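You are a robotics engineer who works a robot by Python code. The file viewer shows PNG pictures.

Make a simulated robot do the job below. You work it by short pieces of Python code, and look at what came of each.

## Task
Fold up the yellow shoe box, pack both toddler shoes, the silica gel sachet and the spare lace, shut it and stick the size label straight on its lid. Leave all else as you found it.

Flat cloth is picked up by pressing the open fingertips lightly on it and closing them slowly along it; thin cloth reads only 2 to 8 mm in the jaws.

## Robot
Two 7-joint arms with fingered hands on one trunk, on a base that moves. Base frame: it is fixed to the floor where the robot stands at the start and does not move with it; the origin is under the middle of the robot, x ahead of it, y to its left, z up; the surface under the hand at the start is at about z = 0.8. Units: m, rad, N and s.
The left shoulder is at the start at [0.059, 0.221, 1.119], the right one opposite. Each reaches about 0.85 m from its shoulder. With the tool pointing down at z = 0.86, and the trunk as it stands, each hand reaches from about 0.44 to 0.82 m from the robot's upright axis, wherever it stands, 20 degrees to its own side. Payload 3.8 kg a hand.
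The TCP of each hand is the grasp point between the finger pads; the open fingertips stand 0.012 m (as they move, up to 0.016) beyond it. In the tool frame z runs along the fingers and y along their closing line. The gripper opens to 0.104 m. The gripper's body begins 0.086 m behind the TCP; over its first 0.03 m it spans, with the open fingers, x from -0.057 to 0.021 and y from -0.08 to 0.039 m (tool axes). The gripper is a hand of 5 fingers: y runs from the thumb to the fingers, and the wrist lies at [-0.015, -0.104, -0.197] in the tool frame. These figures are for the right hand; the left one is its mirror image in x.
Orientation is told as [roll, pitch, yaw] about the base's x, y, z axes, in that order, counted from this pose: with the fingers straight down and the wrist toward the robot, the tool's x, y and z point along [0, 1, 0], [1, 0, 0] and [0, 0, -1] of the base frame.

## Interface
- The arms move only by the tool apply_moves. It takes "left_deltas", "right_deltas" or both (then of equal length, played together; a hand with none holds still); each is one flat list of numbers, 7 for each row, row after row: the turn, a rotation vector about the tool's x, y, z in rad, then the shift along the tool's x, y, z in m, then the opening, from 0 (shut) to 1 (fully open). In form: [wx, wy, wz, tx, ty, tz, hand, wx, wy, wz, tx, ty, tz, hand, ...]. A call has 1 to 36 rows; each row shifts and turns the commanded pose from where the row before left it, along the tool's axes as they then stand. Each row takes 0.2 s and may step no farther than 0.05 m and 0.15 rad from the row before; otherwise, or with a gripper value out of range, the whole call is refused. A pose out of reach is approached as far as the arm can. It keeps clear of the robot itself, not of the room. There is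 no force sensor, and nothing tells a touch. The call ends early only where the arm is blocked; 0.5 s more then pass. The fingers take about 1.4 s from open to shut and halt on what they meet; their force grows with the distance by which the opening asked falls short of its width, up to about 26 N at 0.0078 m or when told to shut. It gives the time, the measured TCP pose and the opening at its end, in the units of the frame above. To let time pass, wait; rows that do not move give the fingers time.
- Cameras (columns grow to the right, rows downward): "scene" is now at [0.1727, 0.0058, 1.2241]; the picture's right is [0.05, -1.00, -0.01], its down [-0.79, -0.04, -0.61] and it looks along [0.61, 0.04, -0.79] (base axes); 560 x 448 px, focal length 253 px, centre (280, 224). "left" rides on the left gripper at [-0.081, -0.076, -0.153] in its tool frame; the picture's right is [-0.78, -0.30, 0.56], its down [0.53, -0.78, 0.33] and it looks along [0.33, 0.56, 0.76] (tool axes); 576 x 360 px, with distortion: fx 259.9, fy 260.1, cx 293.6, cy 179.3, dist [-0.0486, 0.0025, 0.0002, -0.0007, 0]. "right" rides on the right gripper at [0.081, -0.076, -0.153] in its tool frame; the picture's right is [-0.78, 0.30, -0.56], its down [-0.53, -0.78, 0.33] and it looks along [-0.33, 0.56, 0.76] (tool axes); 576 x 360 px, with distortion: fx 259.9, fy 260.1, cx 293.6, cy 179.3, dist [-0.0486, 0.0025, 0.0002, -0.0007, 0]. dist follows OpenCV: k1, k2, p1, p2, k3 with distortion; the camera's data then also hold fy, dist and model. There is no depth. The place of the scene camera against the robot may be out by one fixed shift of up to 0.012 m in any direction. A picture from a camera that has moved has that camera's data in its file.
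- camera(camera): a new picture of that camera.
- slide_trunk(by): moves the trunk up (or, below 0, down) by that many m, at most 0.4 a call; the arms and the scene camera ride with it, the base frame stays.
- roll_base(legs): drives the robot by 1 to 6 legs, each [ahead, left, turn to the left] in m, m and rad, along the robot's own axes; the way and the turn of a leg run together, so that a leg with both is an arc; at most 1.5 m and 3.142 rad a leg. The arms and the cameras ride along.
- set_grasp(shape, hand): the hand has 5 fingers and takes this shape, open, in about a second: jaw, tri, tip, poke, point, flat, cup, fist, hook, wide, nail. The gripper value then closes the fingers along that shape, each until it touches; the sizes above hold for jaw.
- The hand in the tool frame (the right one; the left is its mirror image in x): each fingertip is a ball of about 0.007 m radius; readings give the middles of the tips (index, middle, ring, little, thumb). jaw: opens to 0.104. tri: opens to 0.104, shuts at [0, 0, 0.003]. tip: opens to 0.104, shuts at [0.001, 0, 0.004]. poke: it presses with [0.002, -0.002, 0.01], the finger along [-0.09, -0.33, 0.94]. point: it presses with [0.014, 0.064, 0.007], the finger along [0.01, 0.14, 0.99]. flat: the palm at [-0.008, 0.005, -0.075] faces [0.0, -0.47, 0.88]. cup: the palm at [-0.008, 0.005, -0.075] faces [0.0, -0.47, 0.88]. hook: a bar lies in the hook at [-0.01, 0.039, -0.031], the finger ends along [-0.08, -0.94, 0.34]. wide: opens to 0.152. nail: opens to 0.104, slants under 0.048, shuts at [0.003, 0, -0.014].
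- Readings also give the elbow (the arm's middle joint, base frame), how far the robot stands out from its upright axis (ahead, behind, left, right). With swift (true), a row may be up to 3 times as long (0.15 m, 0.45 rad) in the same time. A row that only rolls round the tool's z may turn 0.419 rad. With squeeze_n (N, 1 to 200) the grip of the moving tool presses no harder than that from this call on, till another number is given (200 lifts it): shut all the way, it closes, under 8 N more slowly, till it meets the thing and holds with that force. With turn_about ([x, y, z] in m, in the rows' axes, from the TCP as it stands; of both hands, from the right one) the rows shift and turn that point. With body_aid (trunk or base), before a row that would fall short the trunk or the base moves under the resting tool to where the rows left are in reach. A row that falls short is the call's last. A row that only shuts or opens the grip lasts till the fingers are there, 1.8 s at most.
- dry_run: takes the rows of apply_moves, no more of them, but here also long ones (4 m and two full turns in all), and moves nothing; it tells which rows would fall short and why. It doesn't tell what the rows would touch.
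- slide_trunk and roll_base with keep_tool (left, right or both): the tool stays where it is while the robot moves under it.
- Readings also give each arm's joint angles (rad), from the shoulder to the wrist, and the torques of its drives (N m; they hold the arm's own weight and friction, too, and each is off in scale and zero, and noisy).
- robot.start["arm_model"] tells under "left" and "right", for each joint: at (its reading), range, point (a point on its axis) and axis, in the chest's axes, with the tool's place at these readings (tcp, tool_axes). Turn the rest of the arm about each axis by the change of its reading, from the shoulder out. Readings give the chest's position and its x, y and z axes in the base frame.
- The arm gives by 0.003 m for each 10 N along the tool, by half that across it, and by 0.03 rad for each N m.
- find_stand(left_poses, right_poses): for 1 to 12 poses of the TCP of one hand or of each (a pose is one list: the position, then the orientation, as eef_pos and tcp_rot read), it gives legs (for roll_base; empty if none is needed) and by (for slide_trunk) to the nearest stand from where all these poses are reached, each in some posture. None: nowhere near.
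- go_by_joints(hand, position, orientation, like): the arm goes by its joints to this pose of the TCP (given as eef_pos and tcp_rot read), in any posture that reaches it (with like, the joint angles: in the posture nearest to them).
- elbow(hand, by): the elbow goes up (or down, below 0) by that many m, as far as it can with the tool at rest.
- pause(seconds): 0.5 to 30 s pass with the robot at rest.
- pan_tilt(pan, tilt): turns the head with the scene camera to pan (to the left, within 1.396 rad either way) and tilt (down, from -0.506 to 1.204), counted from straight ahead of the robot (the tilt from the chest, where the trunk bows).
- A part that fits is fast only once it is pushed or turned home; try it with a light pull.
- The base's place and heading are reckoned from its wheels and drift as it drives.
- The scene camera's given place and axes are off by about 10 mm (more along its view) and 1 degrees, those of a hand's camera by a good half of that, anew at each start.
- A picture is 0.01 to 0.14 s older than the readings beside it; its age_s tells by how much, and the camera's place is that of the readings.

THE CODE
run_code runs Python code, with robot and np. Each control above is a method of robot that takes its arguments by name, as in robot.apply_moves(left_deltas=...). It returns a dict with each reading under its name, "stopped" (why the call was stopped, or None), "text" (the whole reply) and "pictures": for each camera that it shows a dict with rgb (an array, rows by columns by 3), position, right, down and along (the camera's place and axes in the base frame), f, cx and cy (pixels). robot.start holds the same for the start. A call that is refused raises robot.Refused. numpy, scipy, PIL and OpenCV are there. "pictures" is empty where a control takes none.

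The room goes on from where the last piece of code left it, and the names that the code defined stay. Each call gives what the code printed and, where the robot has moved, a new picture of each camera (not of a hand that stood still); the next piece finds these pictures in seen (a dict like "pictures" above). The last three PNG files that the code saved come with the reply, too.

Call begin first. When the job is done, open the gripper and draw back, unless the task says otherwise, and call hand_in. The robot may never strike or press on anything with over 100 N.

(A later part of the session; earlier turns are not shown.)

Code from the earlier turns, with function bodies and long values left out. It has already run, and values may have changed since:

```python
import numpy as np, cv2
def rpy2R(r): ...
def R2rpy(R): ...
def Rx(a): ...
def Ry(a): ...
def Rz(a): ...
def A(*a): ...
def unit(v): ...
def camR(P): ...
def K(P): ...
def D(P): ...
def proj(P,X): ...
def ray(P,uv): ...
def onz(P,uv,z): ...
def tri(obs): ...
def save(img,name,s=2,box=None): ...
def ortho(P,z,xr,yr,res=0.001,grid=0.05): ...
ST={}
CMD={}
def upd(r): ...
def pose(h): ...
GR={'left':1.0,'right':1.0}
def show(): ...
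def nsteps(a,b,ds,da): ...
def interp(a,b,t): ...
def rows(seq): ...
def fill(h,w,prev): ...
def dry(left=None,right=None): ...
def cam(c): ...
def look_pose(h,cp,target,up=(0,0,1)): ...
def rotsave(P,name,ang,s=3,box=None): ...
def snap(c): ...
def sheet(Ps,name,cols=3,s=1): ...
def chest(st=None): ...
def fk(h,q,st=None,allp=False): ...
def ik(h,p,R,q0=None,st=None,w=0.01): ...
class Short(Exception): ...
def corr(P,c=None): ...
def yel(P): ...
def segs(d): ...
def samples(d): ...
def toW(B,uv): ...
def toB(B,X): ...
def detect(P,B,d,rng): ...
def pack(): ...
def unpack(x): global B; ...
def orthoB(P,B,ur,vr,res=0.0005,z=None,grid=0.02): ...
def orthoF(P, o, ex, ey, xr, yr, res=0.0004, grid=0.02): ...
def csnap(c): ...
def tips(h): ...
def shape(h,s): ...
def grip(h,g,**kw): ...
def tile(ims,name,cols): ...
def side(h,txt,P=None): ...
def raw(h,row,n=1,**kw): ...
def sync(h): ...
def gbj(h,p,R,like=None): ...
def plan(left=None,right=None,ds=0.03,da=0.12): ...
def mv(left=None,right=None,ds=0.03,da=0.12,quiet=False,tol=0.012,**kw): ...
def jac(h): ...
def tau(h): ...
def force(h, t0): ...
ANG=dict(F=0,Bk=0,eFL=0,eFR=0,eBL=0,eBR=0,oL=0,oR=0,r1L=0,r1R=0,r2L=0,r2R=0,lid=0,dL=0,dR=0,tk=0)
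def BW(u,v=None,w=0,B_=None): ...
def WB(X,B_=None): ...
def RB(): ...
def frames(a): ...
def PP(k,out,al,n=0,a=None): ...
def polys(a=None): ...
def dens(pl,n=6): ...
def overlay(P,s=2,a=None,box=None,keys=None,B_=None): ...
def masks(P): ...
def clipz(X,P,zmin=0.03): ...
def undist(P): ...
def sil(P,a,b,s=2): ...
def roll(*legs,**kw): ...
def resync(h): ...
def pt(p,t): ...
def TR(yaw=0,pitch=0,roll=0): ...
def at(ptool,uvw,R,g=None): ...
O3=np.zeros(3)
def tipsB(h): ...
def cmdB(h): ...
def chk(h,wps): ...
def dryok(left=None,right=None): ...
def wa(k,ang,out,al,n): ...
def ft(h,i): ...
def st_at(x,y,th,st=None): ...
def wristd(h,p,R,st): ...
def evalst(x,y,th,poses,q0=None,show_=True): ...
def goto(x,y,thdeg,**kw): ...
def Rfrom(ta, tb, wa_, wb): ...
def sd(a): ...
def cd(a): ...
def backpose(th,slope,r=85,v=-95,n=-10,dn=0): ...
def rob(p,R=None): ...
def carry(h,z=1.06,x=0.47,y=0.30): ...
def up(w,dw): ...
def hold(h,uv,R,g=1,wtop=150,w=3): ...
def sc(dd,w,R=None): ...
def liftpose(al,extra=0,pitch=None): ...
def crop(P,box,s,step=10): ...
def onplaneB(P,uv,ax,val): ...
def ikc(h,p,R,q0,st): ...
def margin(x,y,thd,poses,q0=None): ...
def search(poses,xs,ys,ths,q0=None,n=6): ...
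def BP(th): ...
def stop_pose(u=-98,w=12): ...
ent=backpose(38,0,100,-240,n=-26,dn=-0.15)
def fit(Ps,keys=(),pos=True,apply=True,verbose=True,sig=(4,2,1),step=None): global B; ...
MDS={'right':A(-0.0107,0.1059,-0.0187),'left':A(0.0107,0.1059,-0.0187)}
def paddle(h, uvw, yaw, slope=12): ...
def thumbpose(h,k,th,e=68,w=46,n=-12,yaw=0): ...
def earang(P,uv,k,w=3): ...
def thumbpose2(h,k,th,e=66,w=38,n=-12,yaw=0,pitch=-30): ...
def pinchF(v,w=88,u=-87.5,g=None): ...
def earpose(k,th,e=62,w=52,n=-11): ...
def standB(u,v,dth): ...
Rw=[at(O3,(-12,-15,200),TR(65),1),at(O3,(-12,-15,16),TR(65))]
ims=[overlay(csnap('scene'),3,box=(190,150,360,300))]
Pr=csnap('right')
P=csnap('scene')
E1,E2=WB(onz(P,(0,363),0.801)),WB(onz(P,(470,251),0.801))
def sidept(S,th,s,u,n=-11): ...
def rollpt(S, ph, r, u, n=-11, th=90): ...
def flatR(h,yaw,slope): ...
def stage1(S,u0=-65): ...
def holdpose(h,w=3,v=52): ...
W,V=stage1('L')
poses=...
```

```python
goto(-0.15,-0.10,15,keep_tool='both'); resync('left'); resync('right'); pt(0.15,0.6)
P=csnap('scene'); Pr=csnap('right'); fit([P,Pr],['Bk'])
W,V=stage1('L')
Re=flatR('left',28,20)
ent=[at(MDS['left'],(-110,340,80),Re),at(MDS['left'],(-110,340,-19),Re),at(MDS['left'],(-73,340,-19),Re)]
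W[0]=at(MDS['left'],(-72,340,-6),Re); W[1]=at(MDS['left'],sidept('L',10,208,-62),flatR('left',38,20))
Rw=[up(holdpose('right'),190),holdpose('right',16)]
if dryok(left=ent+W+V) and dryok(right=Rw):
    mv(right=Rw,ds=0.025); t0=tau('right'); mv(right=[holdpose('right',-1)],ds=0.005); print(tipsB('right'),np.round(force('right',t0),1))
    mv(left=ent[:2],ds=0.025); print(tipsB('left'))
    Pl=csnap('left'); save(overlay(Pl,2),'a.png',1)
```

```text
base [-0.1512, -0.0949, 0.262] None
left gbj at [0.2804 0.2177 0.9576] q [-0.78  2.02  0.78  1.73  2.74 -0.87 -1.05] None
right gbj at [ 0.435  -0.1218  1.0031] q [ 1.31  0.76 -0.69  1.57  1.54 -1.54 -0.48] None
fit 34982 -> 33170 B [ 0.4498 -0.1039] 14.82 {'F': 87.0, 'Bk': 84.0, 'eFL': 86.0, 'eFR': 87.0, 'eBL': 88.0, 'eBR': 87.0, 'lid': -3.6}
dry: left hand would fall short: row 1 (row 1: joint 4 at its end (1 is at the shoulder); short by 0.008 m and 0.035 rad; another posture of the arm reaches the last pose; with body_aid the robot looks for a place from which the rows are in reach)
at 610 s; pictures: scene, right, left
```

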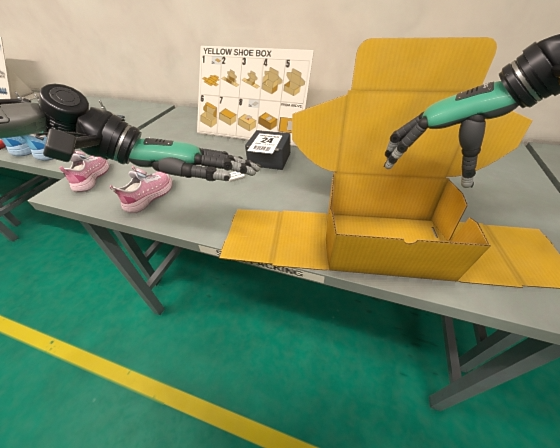

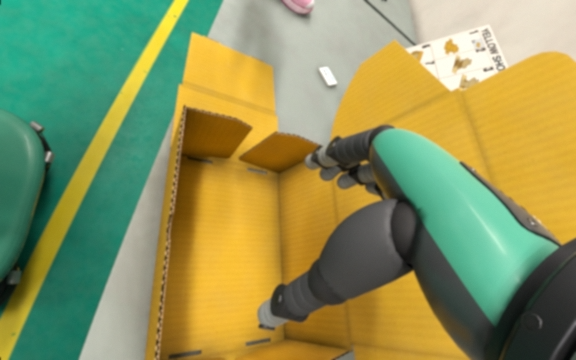

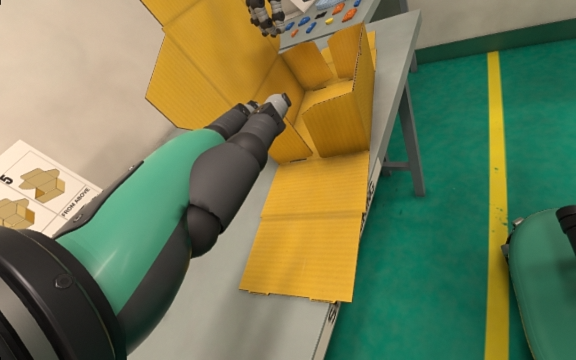

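```python
def swing(h,q1):
    q0=np.array(ST[h+'_joint angles']); ps=[fk(h,q0+(q1-q0)*t) for t in np.linspace(0,1,21)]
    tp=np.array([p+R@np.array(ST[h+'_fingertips'][0]) for p,R in ps]); lin=np.linspace(tp[0],tp[-1],21)
    print('swing max dev',np.round(np.abs(tp-lin).max(0),3),'zmin',round(tp[:,2].min(),3)); return tp
tg=at(MDS['left'],(-90,360,120),flatR('left',45,25))
q,e,m=ikc('left',tg[0],tg[1],A(0.5,1.1,-0.5,2.0,1.0,-0.6,0),ST); print(np.round(q,2),e,m); tp=swing('left',q); print(np.round(WB(tp[::4])))
```

```text
[ 0.91  1.81 -1.09  2.29  2.09 -0.35 -0.73] 8.339866510130159e-05 0.21843097779927945
swing max dev [0.01  0.071 0.025] zmin 0.925
[[ -49.  274.  204.]
 [ -53.  325.  171.]
 [ -64.  368.  148.]
 [ -79.  390.  131.]
 [ -96.  384.  121.]
 [-114.  351.  123.]]
at 610 s; pictures: none, as the robot has not moved
```

```python
gbj('left',tg[0],tg[1],like=q)
Re=flatR('left',30,20)
ent=[at(MDS['left'],(-108,342,25),flatR('left',42,22)),at(MDS['left'],(-108,340,-19),Re),at(MDS['left'],(-73,340,-19),Re)]
W[0]=at(MDS['left'],(-72,340,-6),Re); W[1]=at(MDS['left'],sidept('L',10,208,-62),flatR('left',40,20))
if dryok(left=ent+W+V) and dryok(right=Rw):
    mv(right=Rw,ds=0.025); t0=tau('right'); mv(right=[holdpose('right',-1)],ds=0.005); print(tipsB('right'),np.round(force('right',t0),1))
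    mv(left=ent[:2],ds=0.025); print(tipsB('left'))
    Pl=csnap('left'); save(overlay(Pl,2),'a.png',1)
```

```text
left gbj at [0.1809 0.2605 0.8771] q [ 0.92  1.8  -1.1   2.29  2.07 -0.35 -0.71] None
dry: left hand would fall short: row 5 (row 5: joint 5 at its end (1 is at the shoulder); short by 0.015 m and 0.07 rad; another posture of the arm reaches the last pose; with body_aid the robot looks for a place from which the rows are in reach)
at 613 s; pictures: scene, left
```

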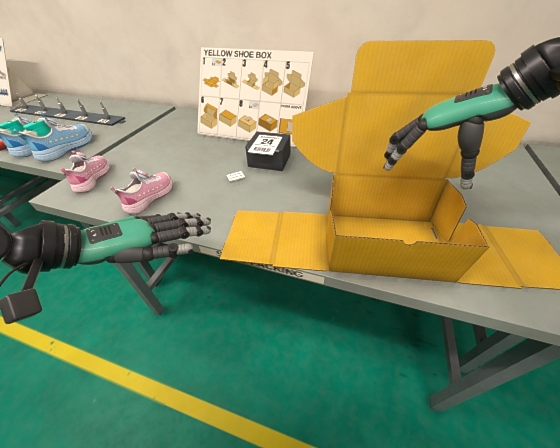

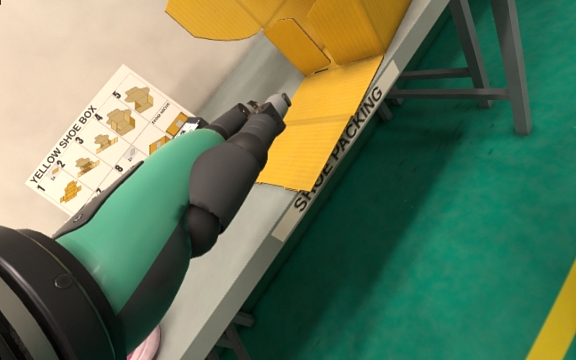

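```python
M=MDS['left']
def plan1(sl,y0):
    Re=flatR('left',y0,sl)
    ent=[at(M,(-108,342,25),flatR('left',y0+8,sl)),at(M,(-108,340,-21),Re),at(M,(-71,340,-21),Re)]
    W=[at(M,(-70,340,-6),Re)]
    for th,u,yaw,s_ in((10,-62,y0+10,sl),(20,-45,y0+25,sl-2),(35,-20,72,sl-5),(50,-5,80,26),(65,0,84,25),(78,0,85,25),(90,0,85,25)):
        W.append(at(M,sidept('L',th,210,u),flatR('left',yaw,s_),1))
    return ent,W
for sl,y0 in((28,32),(34,32),(38,35)):
    ent,W=plan1(sl,y0); print(sl,y0); chk('left',ent); ok=dryok(left=ent+W+V)
    if ok: break
```

```text
28 32
left ik worst 0.0 q end [ 0.89  1.47 -1.42  2.21  0.25 -0.32  0.97]
dry: every row is in reach
at 613 s; pictures: scene
```

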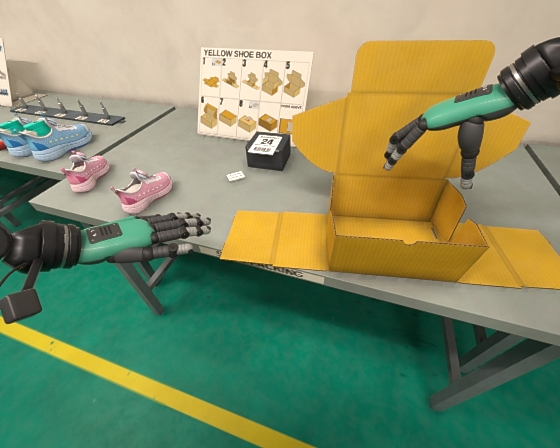

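```python
Rw=[up(holdpose('right'),190),holdpose('right',16)]
mv(right=Rw,ds=0.025); t0=tau('right'); mv(right=[holdpose('right',-1)],ds=0.005); print(tipsB('right'),np.round(force('right',t0),1))
mv(left=ent[:2],ds=0.02); tl0=tau('left'); mv(left=ent[2:],ds=0.008); print(tipsB('left'),np.round(force('left',tl0),1))
mv(left=W[:2],ds=0.007,da=0.05); print(tipsB('left'),np.round(force('left',tl0),1))
P=csnap('scene'); ANG['oL']=10; fit([P],['oL'],pos=False); save(overlay(P,3,box=(150,150,500,320)),'a.png',1)
```

```text
right at [ 0.4527 -0.1549  0.8292] err mm [ 0.7 -0.1 -1.3] deg [-0.1  0.1  0.2] gap 0.0514
right at [ 0.4514 -0.1525  0.82  ] err mm [-0.6  2.3  6.5] deg [0.7 0.1 0.1] gap 0.0501
[[ -8.5 -16.1   7. ]
 [  7.5 -20.    7.3]
 [ 25.3 -22.4   9.8]
 [ 40.5 -22.6  21.2]
 [-19.3 -80.4  18.1]] [ -0.7  -1.1 -11.5]
left at [0.1593 0.2164 0.743 ] err mm [-1.4  0.2  1.3] deg [-0.  -0.1  0. ] gap 0.0
left at [0.1967 0.2255 0.7419] err mm [ 0.3 -0.2  0.2] deg [-0.1  0.   0. ] gap 0.0
[[ -91.6  325.9  -17.3]
 [ -70.8  340.6  -20.2]
 [ -67.1  363.1  -17.7]
 [ -77.8  395.9  -14.9]
 [-143.8  325.4   -4. ]] [0.9 0.  1.3]
left at [0.2108 0.241  0.7898] err mm [ 0.2 -1.   1.4] deg [-0.1 -0.1  0. ] gap 0.0
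[[ -85.1  326.2   30.7]
 [ -63.   337.8   26.7]
 [ -54.6  358.6   30.4]
 [ -59.4  392.7   33.2]
 [-136.7  334.8   44. ]] [5.5 0.1 0.5]
fit 9091 -> 8987 B [ 0.4498 -0.1039] 14.82 {'F': 87.0, 'Bk': 84.0, 'eFL': 86.0, 'eFR': 87.0, 'eBL': 88.0, 'eBR': 87.0, 'oL': 12.3, 'lid': -3.6}
at 623 s; pictures: scene, right, left, a.png
```

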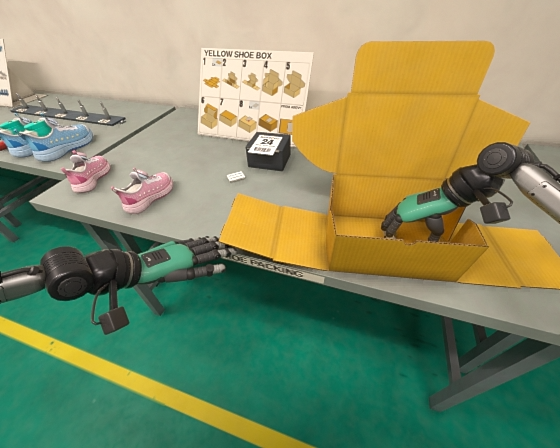

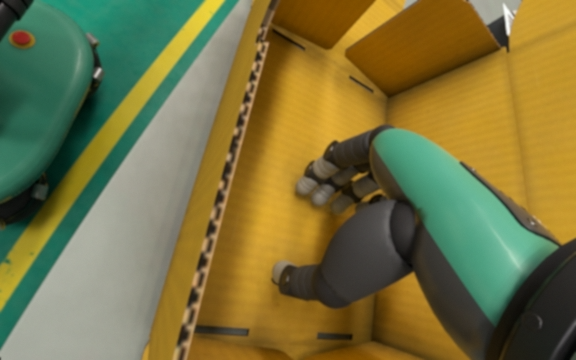

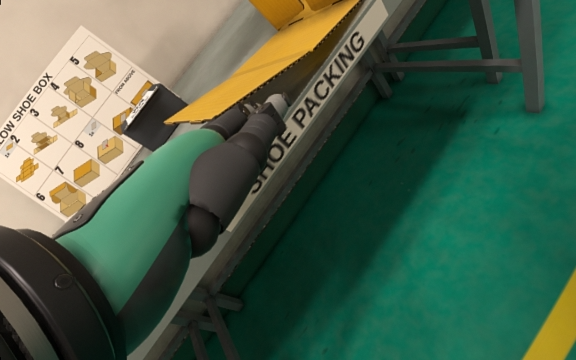

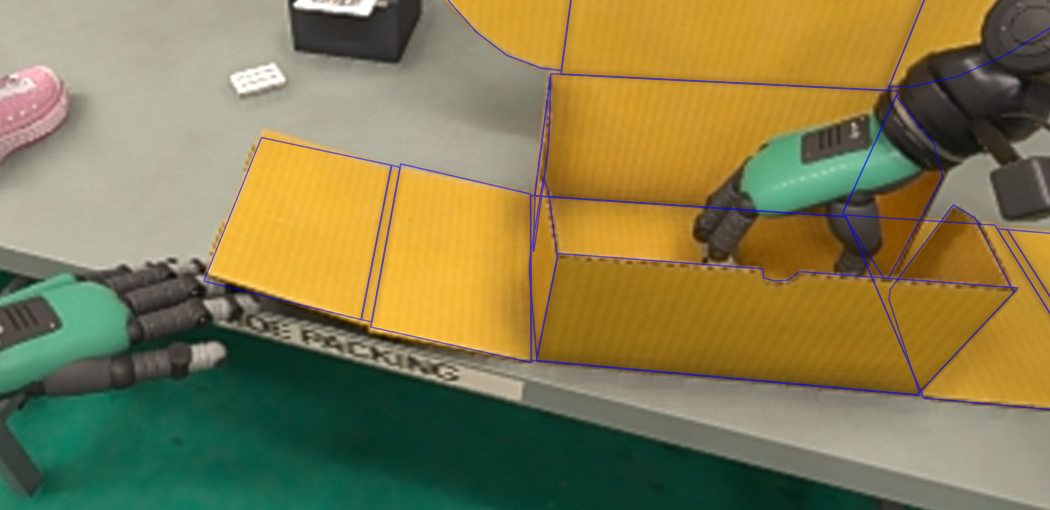

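```python
mv(left=W[2:6],ds=0.012,da=0.07); print(np.round(force('right',t0),1))
P=csnap('scene'); ANG['oL']=65; fit([P],['oL']); im1=overlay(P,2.5,box=(200,90,520,310))
W=plan1(28,32)[1]
mv(left=W[6:],ds=0.008,da=0.07); print(np.round(force('right',t0),1),tipsB('left')[1])
P=csnap('scene'); ANG['oL']=90; im2=overlay(P,2.5,box=(200,90,520,310))
tile([im1,im2],'a.png',2)
```

```text
left at [0.347  0.2033 0.9437] err mm [-0.3  1.   0.4] deg [-0.1 -0.2  0.1] gap 0.096
[ -0.4   0.5 -12.9]
fit 9504 -> 9332 B [ 0.4468 -0.1051] 15.44 {'F': 87.0, 'Bk': 84.0, 'eFL': 86.0, 'eFR': 87.0, 'eBL': 88.0, 'eBR': 87.0, 'oL': 63.6, 'lid': -3.6}
left at [0.3649 0.116  0.9661] err mm [-1.  -0.1 -1.5] deg [-0.2 -0.2  0. ] gap 0.096
[ -0.6   0.4 -12.7] [ -1.1 140.1 209.4]
at 632 s; pictures: scene, left, a.png
```

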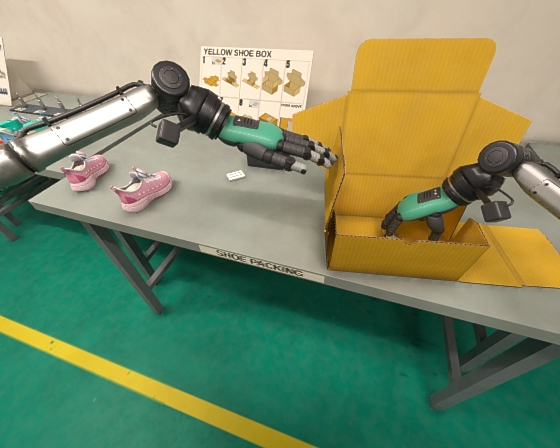

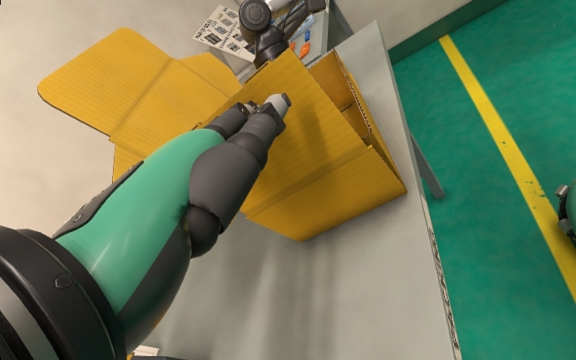

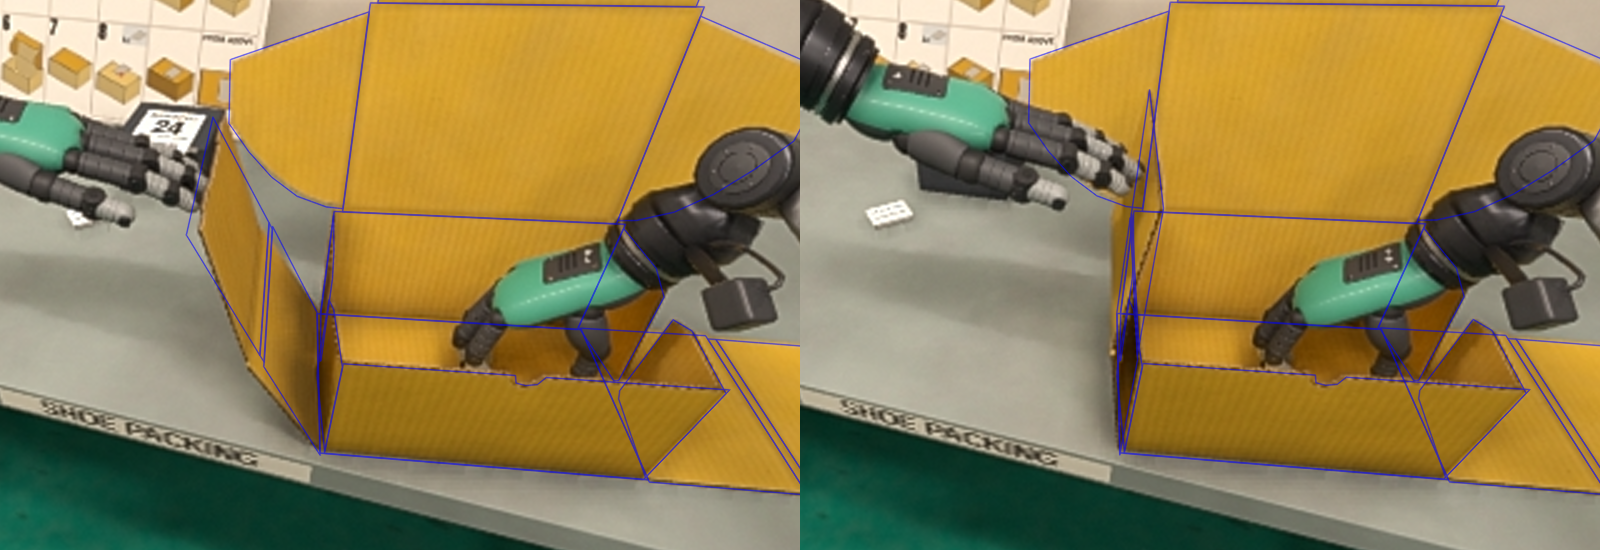

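```python
V=stage1('L')[1]; tl0=tau('left')
for w_ in V[:2]:
    mv(left=[w_],ds=0.006,da=0.05,quiet=True); print(np.round(force('left',tl0),1),np.round(force('right',t0),1),tipsB('left')[1])
P=csnap('scene'); ANG['r1L']=25; im1=overlay(P,2.5,box=(200,90,520,310))
for w_ in V[2:4]:
    mv(left=[w_],ds=0.006,da=0.05,quiet=True); print(np.round(force('left',tl0),1),np.round(force('right',t0),1),tipsB('left')[1])
P=csnap('scene'); ANG['r1L']=55; im2=overlay(P,2.5,box=(200,90,520,310))
tile([im1,im2],'a.png',2)
```

```text
[ 0.9  0.7 -0.6] [  0.2   0.6 -13.3] [  0.  119.3 209.6]
[-0.8  0.8  0.2] [  0.2   1.4 -13.2] [ -0.6 100.2 205.2]
[0.1 0.2 0.4] [  0.1   0.7 -12.6] [ -0.6  81.1 194.3]
[ 1.7 -1.1 -1.5] [  0.2   0.5 -12.7] [  0.   61.  179.3]
at 636 s; pictures: scene, left, a.png
```

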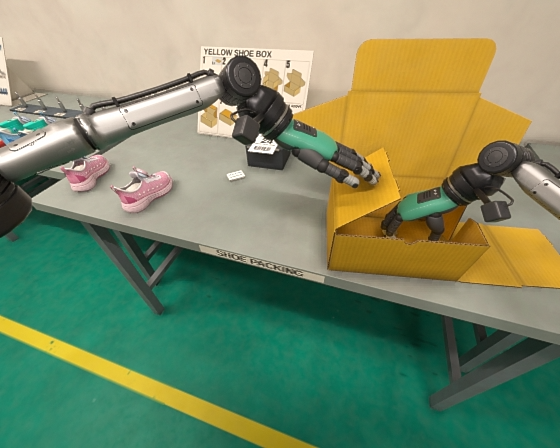

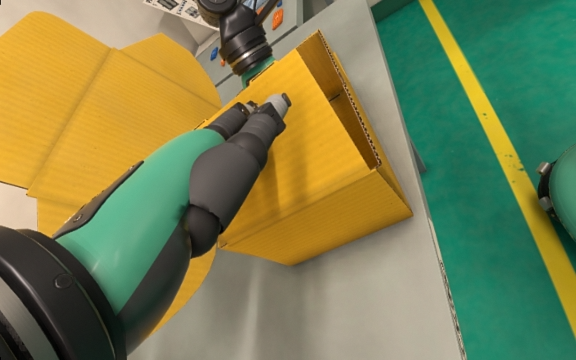

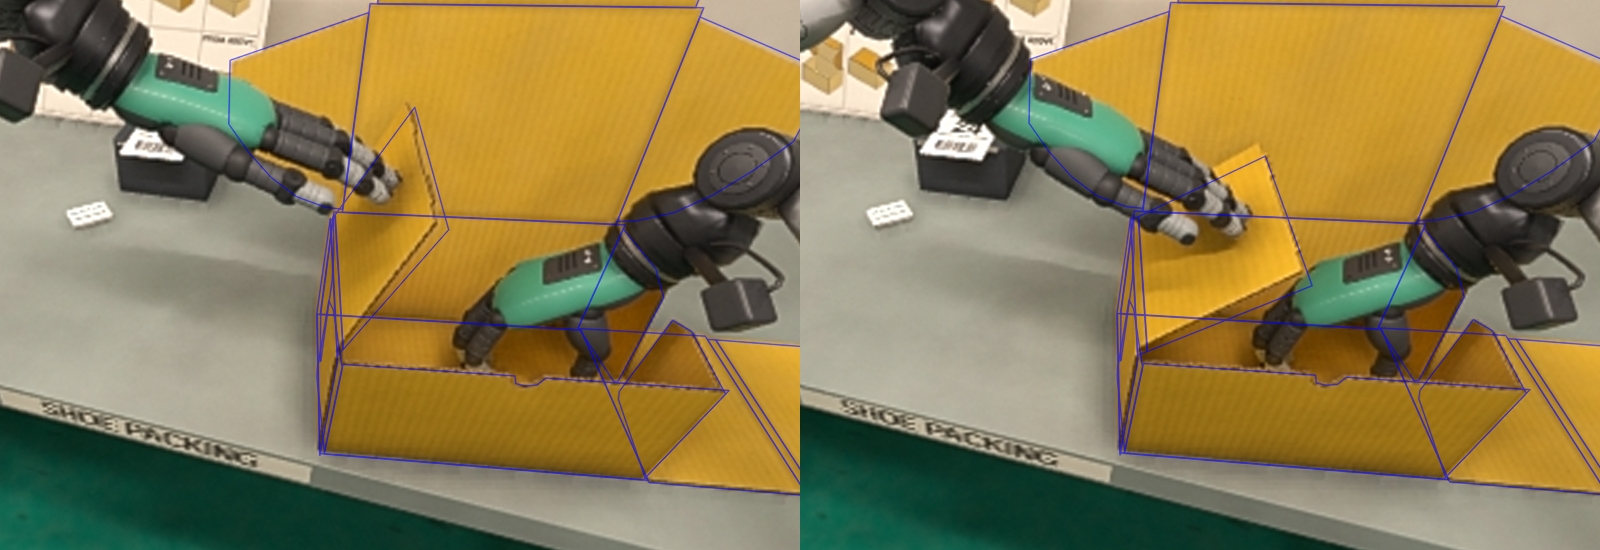

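```python
V2=V[4:]+[at(MDS['left'],rollpt('L',95,85,0),flatR('left',85,44),1)]
for w_ in V2:
    mv(left=[w_],ds=0.006,da=0.05,quiet=True); print(np.round(force('left',tl0),1),np.round(force('right',t0),1),tipsB('left')[1])
P=csnap('scene'); ANG['r1L']=90; im1=overlay(P,2.5,box=(200,90,520,310))
mv(left=[V[4],V[2],at(MDS['left'],(0,130,250),flatR('left',85,30)),at(MDS['left'],(0,220,280),flatR('left',85,35))],ds=0.015)
P=csnap('scene'); ANG.update(oL=58,r1L=55); fit([P],['oL','r1L']); im2=overlay(P,2.5,box=(200,90,520,310))
tile([im1,im2],'a.png',2)
```

```text
[ 0.2  0.6 -0.7] [  0.4   0.9 -13.3] [ -0.9  45.6 160.9]
[ 2.5  0.3 -1.9] [ -0.2   0.8 -12.5] [ -0.2  37.7 136.9]
[ 1.   1.7 -1.9] [  0.2   0.9 -13.1] [  0.6  35.7 120.9]
left at [0.3409 0.2015 1.0582] err mm [-1.2  1.5  3.1] deg [-0.1  0.   0.2] gap 0.096
fit 8789 -> 8251 B [ 0.448  -0.1058] 15.33 {'F': 87.0, 'Bk': 84.0, 'eFL': 86.0, 'eFR': 87.0, 'eBL': 88.0, 'eBR': 87.0, 'oL': 63.7, 'r1L': 45.7, 'lid': -3.6}
at 644 s; pictures: scene, left, a.png
```

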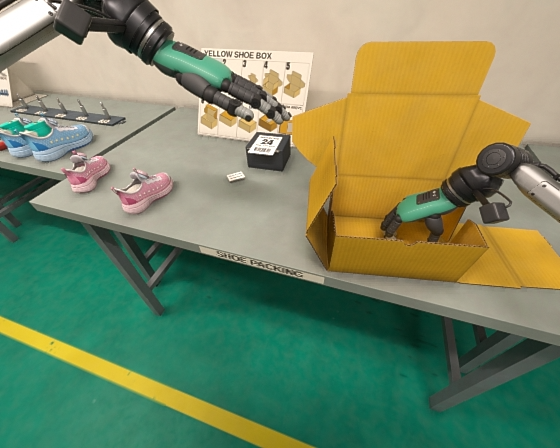

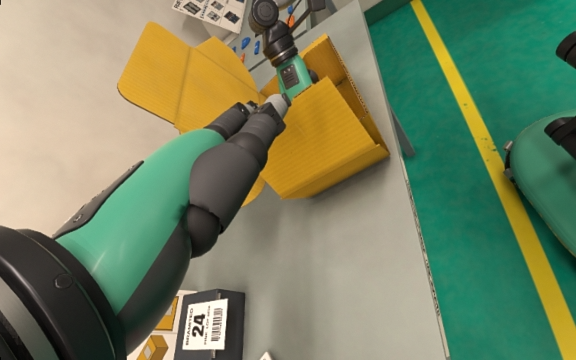

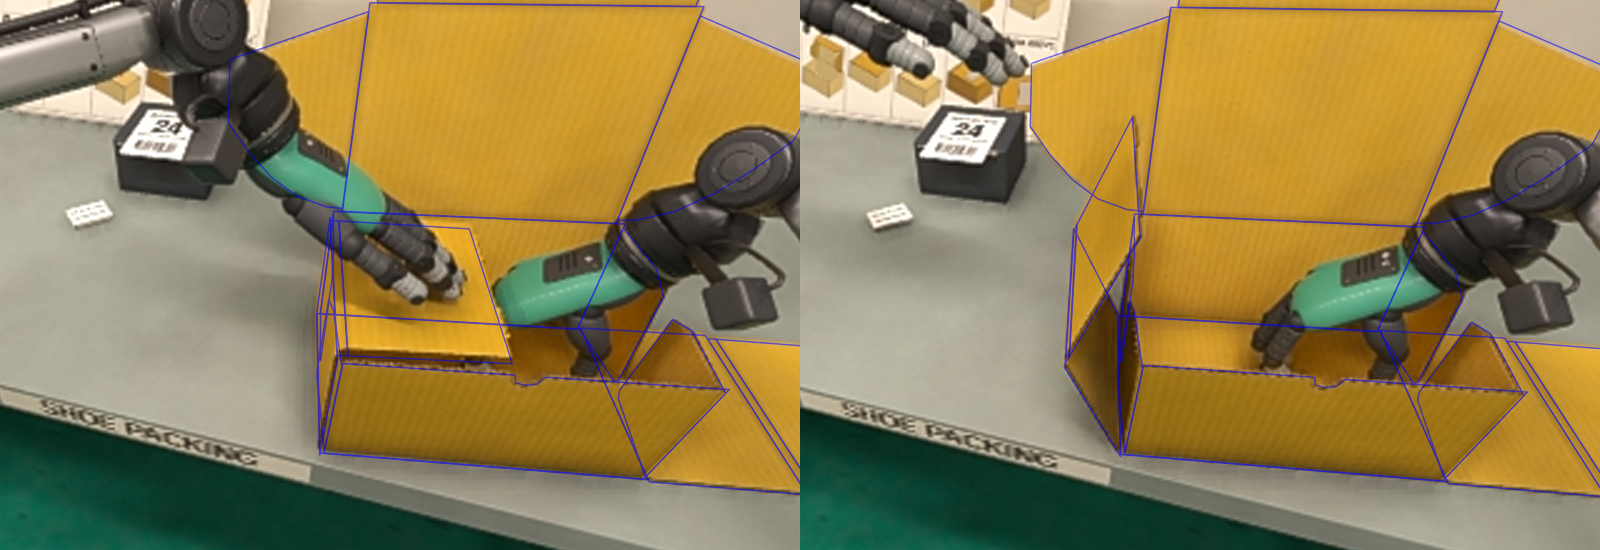

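```python
mv(right=[holdpose('right',20),holdpose('right',20,72)],ds=0.01,quiet=True); t0=tau('right'); mv(right=[holdpose('right',-1,72)],ds=0.005); print(np.round(force('right',t0),1))
shape('left','jaw')
def jawpose(S,v,w,pitch,g,u=-12):
    h='left' if S=='L' else 'right'; s=1 if S=='L' else -1
    return at(A(0,0.007+0.052*g,0.004),(u,s*v,w),TR(-s*90,pitch),g)
JA=[(185,230,-35,1),(168,190,-35,1),(140,203,-35,1),(119,208,-35,1),(100,204,-35,1),(81,194,-35,1),(61,179,-33,1),(46,160,-30,1),(39,138,-28,1),(38,121,-26,1)]
JB=[(42,103,-20,0.9),(50,88,-13,0.75),(64,76,-6,0.6),(81,67,0,0.43),(94,60,0,0.3),(103,57,0,0.21)]
if dryok(left=[jawpose('L',*j) for j in JA+JB]):
    mv(left=[jawpose('L',*j) for j in JA[:2]],ds=0.02)
    mv(left=[jawpose('L',*j) for j in JA[2:]],ds=0.01,da=0.06); print(tipsB('left'))
    ANG.update(oL=90,r1L=90,r2L=0); P=csnap('scene'); im1=overlay(P,2.5,box=(200,90,520,310))
    mv(left=[jawpose('L',*j) for j in JB[:2]],ds=0.005,da=0.04); print(tipsB('left'))
    ANG.update(r2L=30); P=csnap('scene'); im2=overlay(P,2.5,box=(200,90,520,310)); tile([im1,im2],'a.png',2)
```

```text
right at [ 0.4569 -0.1758  0.8199] err mm [0.9 0.3 6.4] deg [0.9 0.2 0.1] gap 0.0511
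[-1.7 -2.5 -9.8]
dry: every row is in reach
left at [0.3796 0.102  0.9667] err mm [0.9 0.1 2.5] deg [ 0.  -0.2 -0.1] gap 0.0962
left at [ 0.4121 -0.02    0.905 ] err mm [ 0.2 -0.5  1.5] deg [ 0.1 -0.4 -0.2] gap 0.0959
[[-18.7  37.6 123. ]
 [ -0.7  37.7 123.6]
 [ 15.9  39.8 125.9]
 [ 31.8  49.3 142. ]
 [-11.5 144.8  72.6]]
left at [ 0.4105 -0.0155  0.8874] err mm [-0.7  1.2  1.1] deg [-0.3 -0.1 -0. ] gap 0.0924
[[-18.3  44.8  89.8]
 [ -1.   44.8  90.8]
 [ 13.9  48.5  94.1]
 [ 29.2  54.6 106.9]
 [-12.5 141.4  66.9]]
at 657 s; pictures: scene, right, left, a.png
```

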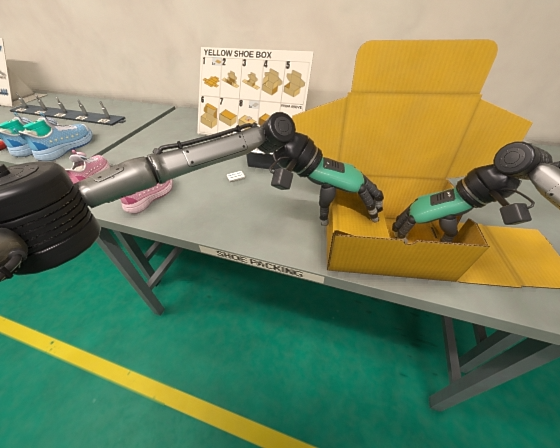

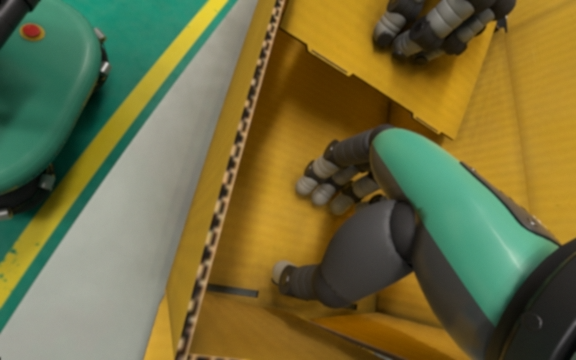

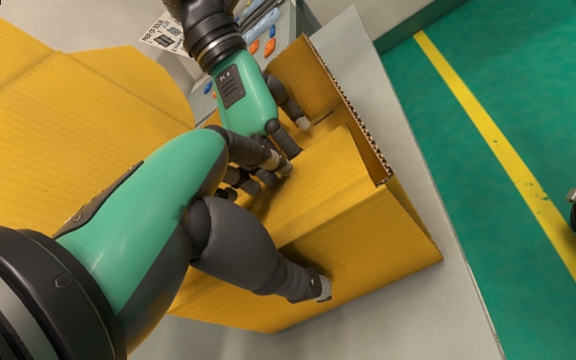

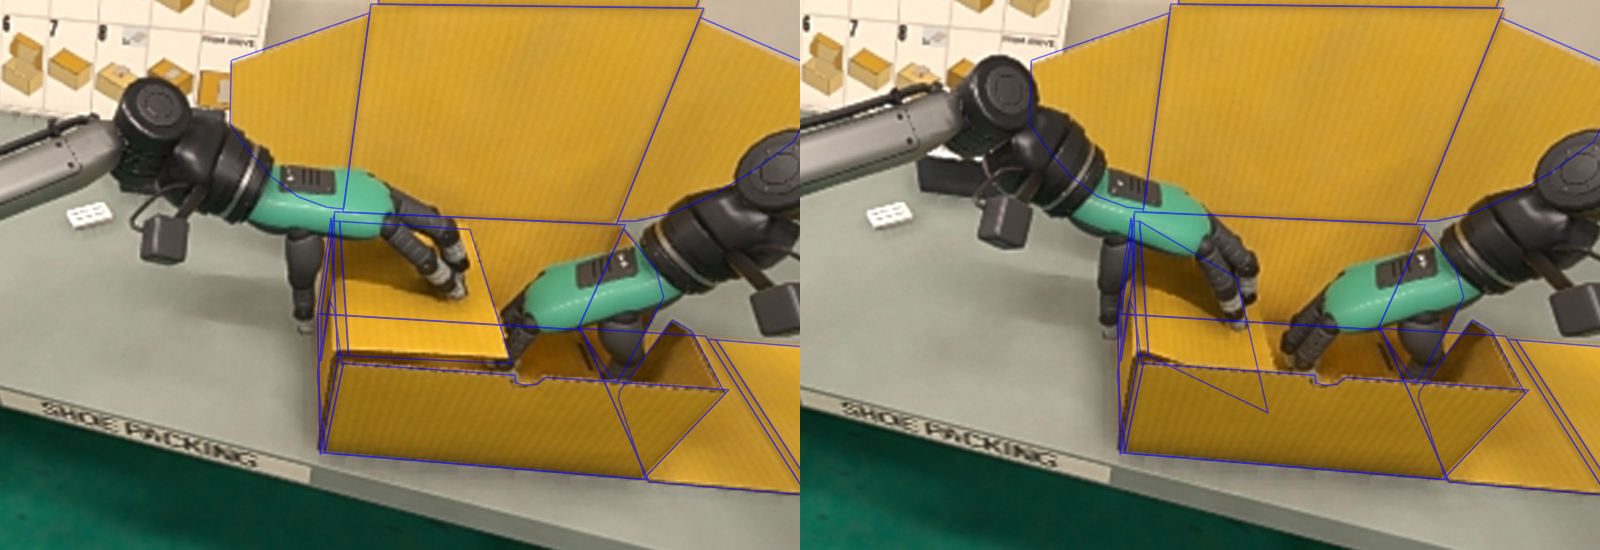

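```python
ims=[]; tl0=tau('left')
for j in JB[2:]:
    mv(left=[jawpose('L',*j)],ds=0.005,da=0.04,quiet=True); print(j,tipsB('left')[[0,1,2,4]].tolist(),ST['left_finger_gap'],np.round(force('left',tl0),1))
    ims.append(crop(csnap('right'),(250,0,450,150),3))
tile(ims,'a.png',2)
```

```text
(64, 76, -6, 0.6) [[-19.1, 50.3, 79.9], [-3.0, 50.0, 81.4], [12.7, 54.2, 84.4], [-14.2, 146.3, 69.1]] 0.0923 [ 1.4  0.3 -0.7]
(81, 67, 0, 0.43) [[-17.6, 57.6, 66.7], [-0.5, 58.8, 68.8], [15.2, 62.6, 72.2], [-11.7, 155.8, 66.8]] 0.0924 [0.8 1.4 0.6]
(94, 60, 0, 0.3) [[-18.7, 64.0, 61.3], [-1.6, 65.1, 63.5], [14.1, 69.0, 66.9], [-12.7, 162.2, 61.1]] 0.0924 [ 1.2  2.2 -0.4]
(103, 57, 0, 0.21) [[-19.0, 68.2, 56.7], [-1.9, 69.3, 58.9], [13.6, 72.3, 61.9], [-13.0, 166.4, 56.7]] 0.0924 [0.5 3.3 1.1]
at 662 s; pictures: scene, left, a.png
```

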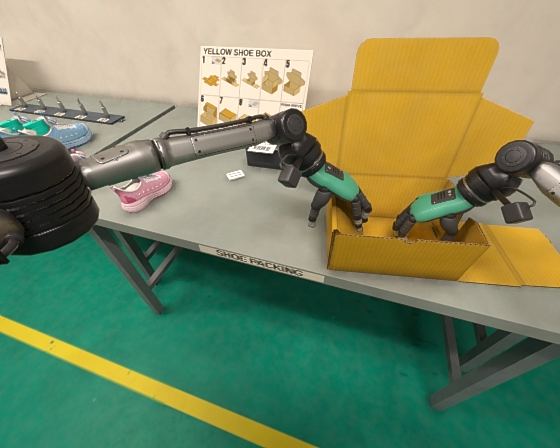

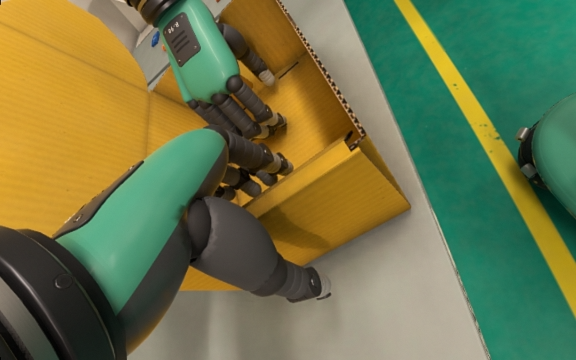

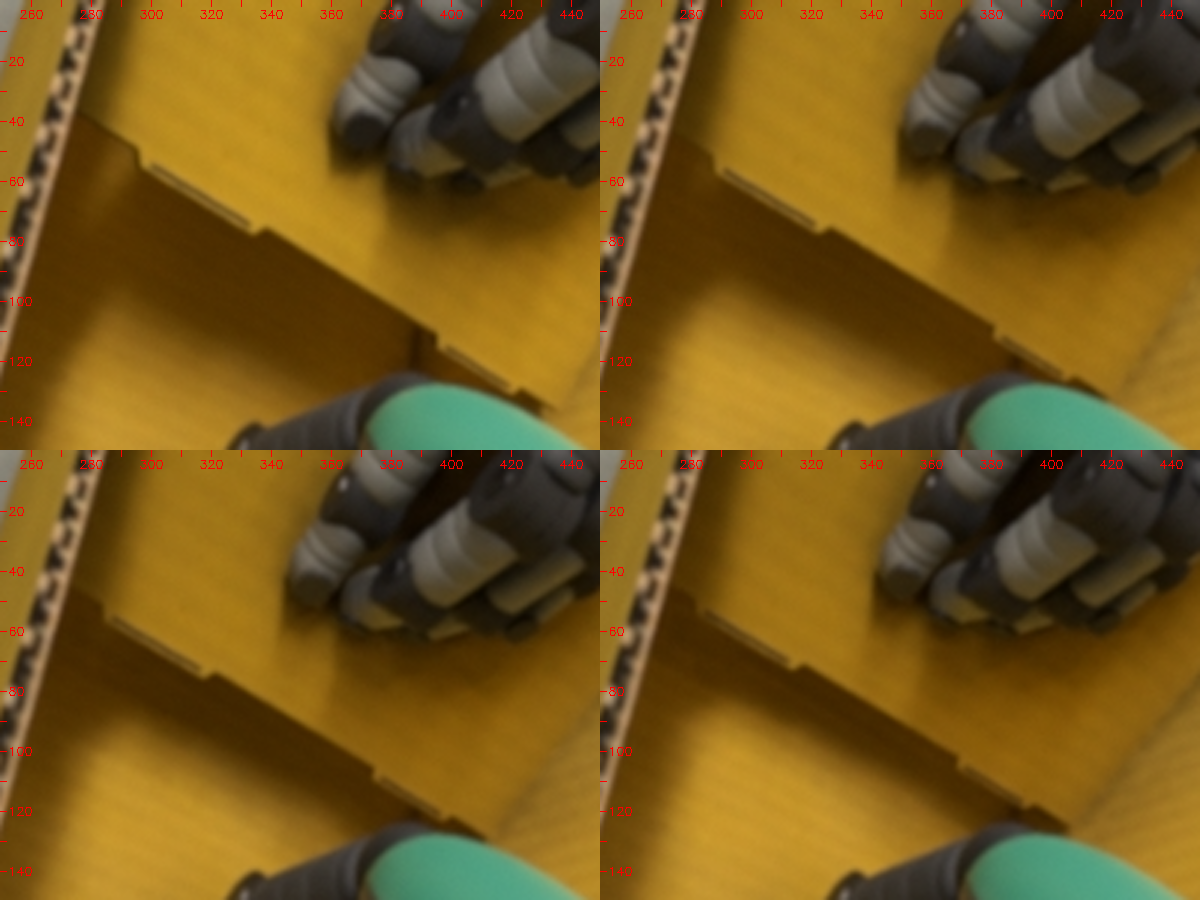

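```python
print(ST['left_fingertips'],ST['left_finger_gap'],GR)
upd(robot.pause(seconds=1.0)); print(ST['left_fingertips'],ST['left_finger_gap'])
r=grip('left',0.2); print(ST['left_fingertips'],ST['left_finger_gap'],ST['time'],r['text'][:200])
P=csnap('scene'); Pl=csnap('left'); tile([crop(P,(280,150,400,280),4)[:480,:480],crop(Pl,(200,130,440,360),2)[:460].repeat(1,0).copy()[:, :480][np.r_[0:460,440:460]]],'a.png',2)
```

```text
[[-0.0064, 0.0529, 0.0054], [0.0107, 0.0518, 0.0033], [0.0263, 0.0488, 0.0003], [0.0439, 0.0496, -0.0152], [-0.0003, -0.0453, 0.005]] 0.0924 {'left': 0.21, 'right': 0.5}
[[-0.0064, 0.0529, 0.0054], [0.0107, 0.0518, 0.0033], [0.0263, 0.0488, 0.0003], [0.0439, 0.0496, -0.0152], [-0.0003, -0.0453, 0.005]] 0.0924
[[-0.0064, 0.0529, 0.0054], [0.0107, 0.0518, 0.0033], [0.0263, 0.0488, 0.0003], [0.0439, 0.0496, -0.0152], [-0.0003, -0.0453, 0.005]] 0.0924 669.8 time: 669.8
left_eef_pos: [0.4038, 0.0079, 0.8668]
left_tcp_rot: [0.004, -0.004, -1.303]
left_finger_gap: 0.0924
left_shape: jaw
left_fingertips: [[-0.0064, 0.0529, 0.0054], [0.0107, 0.0518, 0.0033],
at 670 s; pictures: scene, a.png
```

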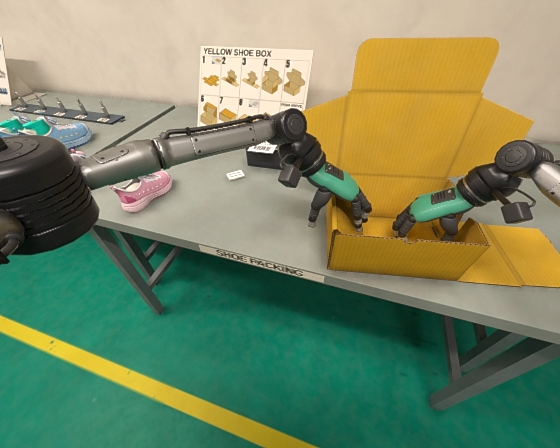

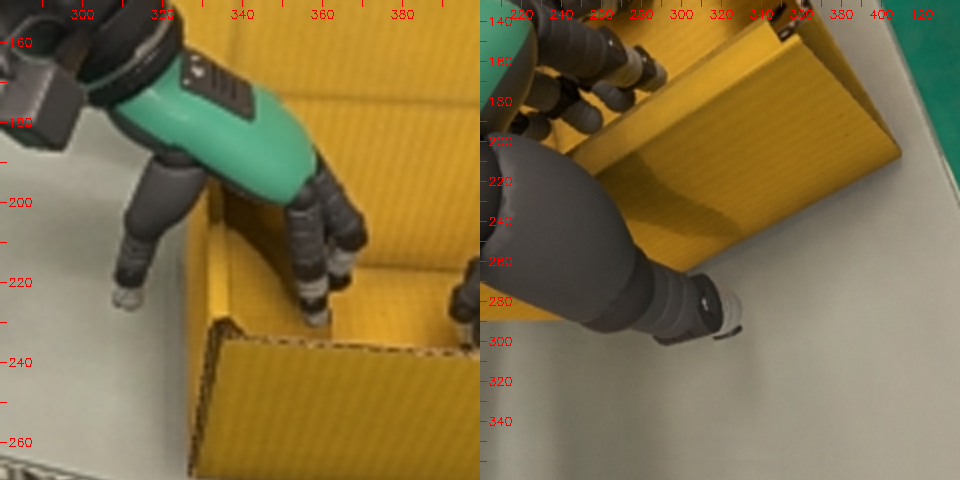

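```python
p,R=CMD['left']
mv(left=[(p+RB()@A(0,-0.018,0.02),R,0.8),jawpose('L',46,110,-15,0.9),jawpose('L',50,150,-20,1),jawpose('L',80,200,-25,1)],ds=0.012)
grip('left',0.3)
P=csnap('scene'); ANG.update(oL=66,r1L=60,r2L=40); fit([P],['oL'],pos=True); Pl=csnap('left'); Pr=csnap('right')
tile([overlay(P,4,box=(280,140,430,280))[:560,:600],overlay(Pl,2,box=(200,60,500,340))[:560,:600]],'a.png',2); print(ST['left_fingertips'])
```

```text
left at [0.3999 0.021  0.9819] err mm [-0.8 -0.4 -1.6] deg [ 0.1 -0.3  0.2] gap 0.0984
fit 8718 -> 8656 B [ 0.4483 -0.1076] 15.24 {'F': 87.0, 'Bk': 84.0, 'eFL': 86.0, 'eFR': 87.0, 'eBL': 88.0, 'eBR': 87.0, 'oL': 65.6, 'r1L': 60.0, 'r2L': 40.0, 'lid': -3.6}
[[-0.0061, 0.023, 0.0038], [0.0104, 0.024, 0.0038], [0.0269, 0.0229, 0.0004], [0.043, 0.0256, -0.0115], [-0.0002, -0.0229, 0.0029]]
at 677 s; pictures: scene, left, a.png
```

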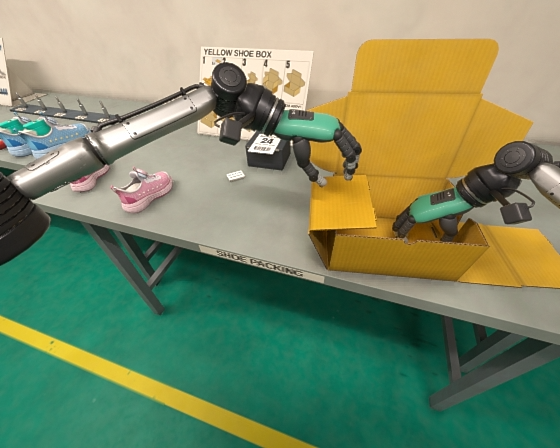

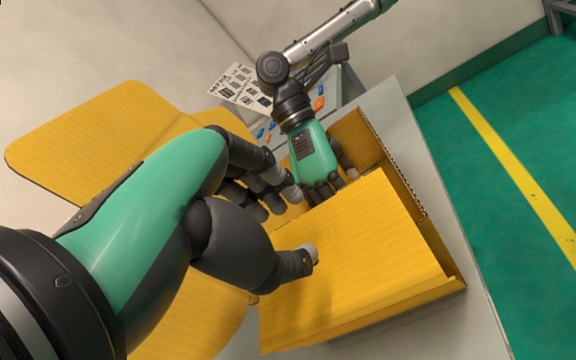

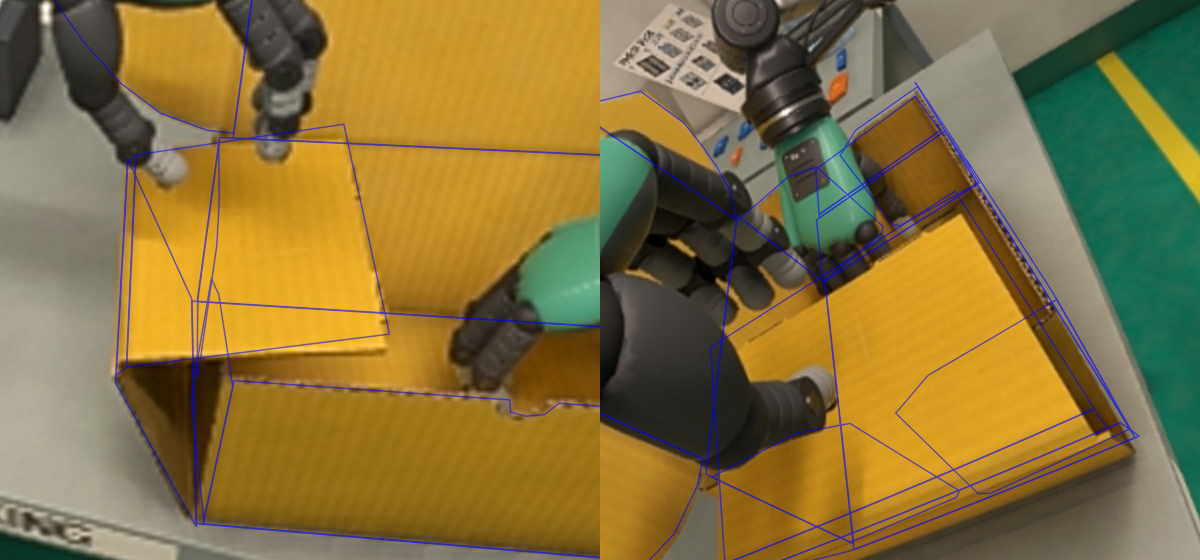

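```python
def fork(S,v,w,pitch,g=0.3,u=-12):
    # placed by the thumb tip
    s=1 if S=='L' else -1
    return at(A(0,-(0.0075+0.052*g),0.003),(u,s*v,w),TR(-s*90,pitch),g)
FK=[(205,140,-45),(196,92,-48),(180,92,-48),(166,96,-46),(153,99,-43),(141,100,-40),(140,100,-28),(140,98,-14),(140,90,-4),(140,78,0),(140,66,0),(140,58,0)]
if dryok(left=[fork('L',*j) for j in FK]):
    mv(left=[fork('L',*j) for j in FK[:2]],ds=0.02)
    mv(left=[fork('L',*j) for j in FK[2:6]],ds=0.007,da=0.05); print(tipsB('left')[[0,1,2,4]].tolist())
    ims=[crop(csnap('scene'),(280,150,430,280),3.5)]
    tl0=tau('left')
    for j in FK[6:9]:
        mv(left=[fork('L',*j)],ds=0.005,da=0.05,quiet=True); print(j,tipsB('left')[[0,1,2,4]].tolist(),np.round(force('left',tl0),1))
    ims.append(crop(csnap('scene'),(280,150,430,280),3.5)); tile(ims,'a.png',2)
```

```text
dry: every row is in reach
left at [0.3872 0.0659 0.9162] err mm [-1.5  0.3  0.2] deg [-0.1 -0.3 -0. ] gap 0.0327
left at [0.4017 0.0094 0.9216] err mm [-2.1 -0.6 -0.3] deg [0.1 0.1 0.2] gap 0.0285
[[-20.2, 105.1, 128.7], [-3.7, 104.4, 129.3], [12.8, 107.4, 131.2], [-14.5, 140.6, 98.9]]
(140, 100, -28) [[-19.6, 99.8, 121.4], [-3.1, 99.0, 121.9], [13.4, 101.6, 124.4], [-14.2, 142.2, 100.3]] [ 1.1 -0.2  0.8]
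(140, 98, -14) [[-16.0, 96.4, 108.4], [0.5, 95.5, 108.7], [17.0, 97.5, 111.7], [-10.7, 142.6, 98.2]] [ 4.6 -0.5 -1. ]
(140, 90, -4) [[-17.8, 94.3, 92.3], [-1.3, 93.4, 92.4], [15.2, 94.7, 95.7], [-12.3, 141.6, 90.1]] [ 5.9 -0.3 -1.5]
at 686 s; pictures: scene, left, a.png
```

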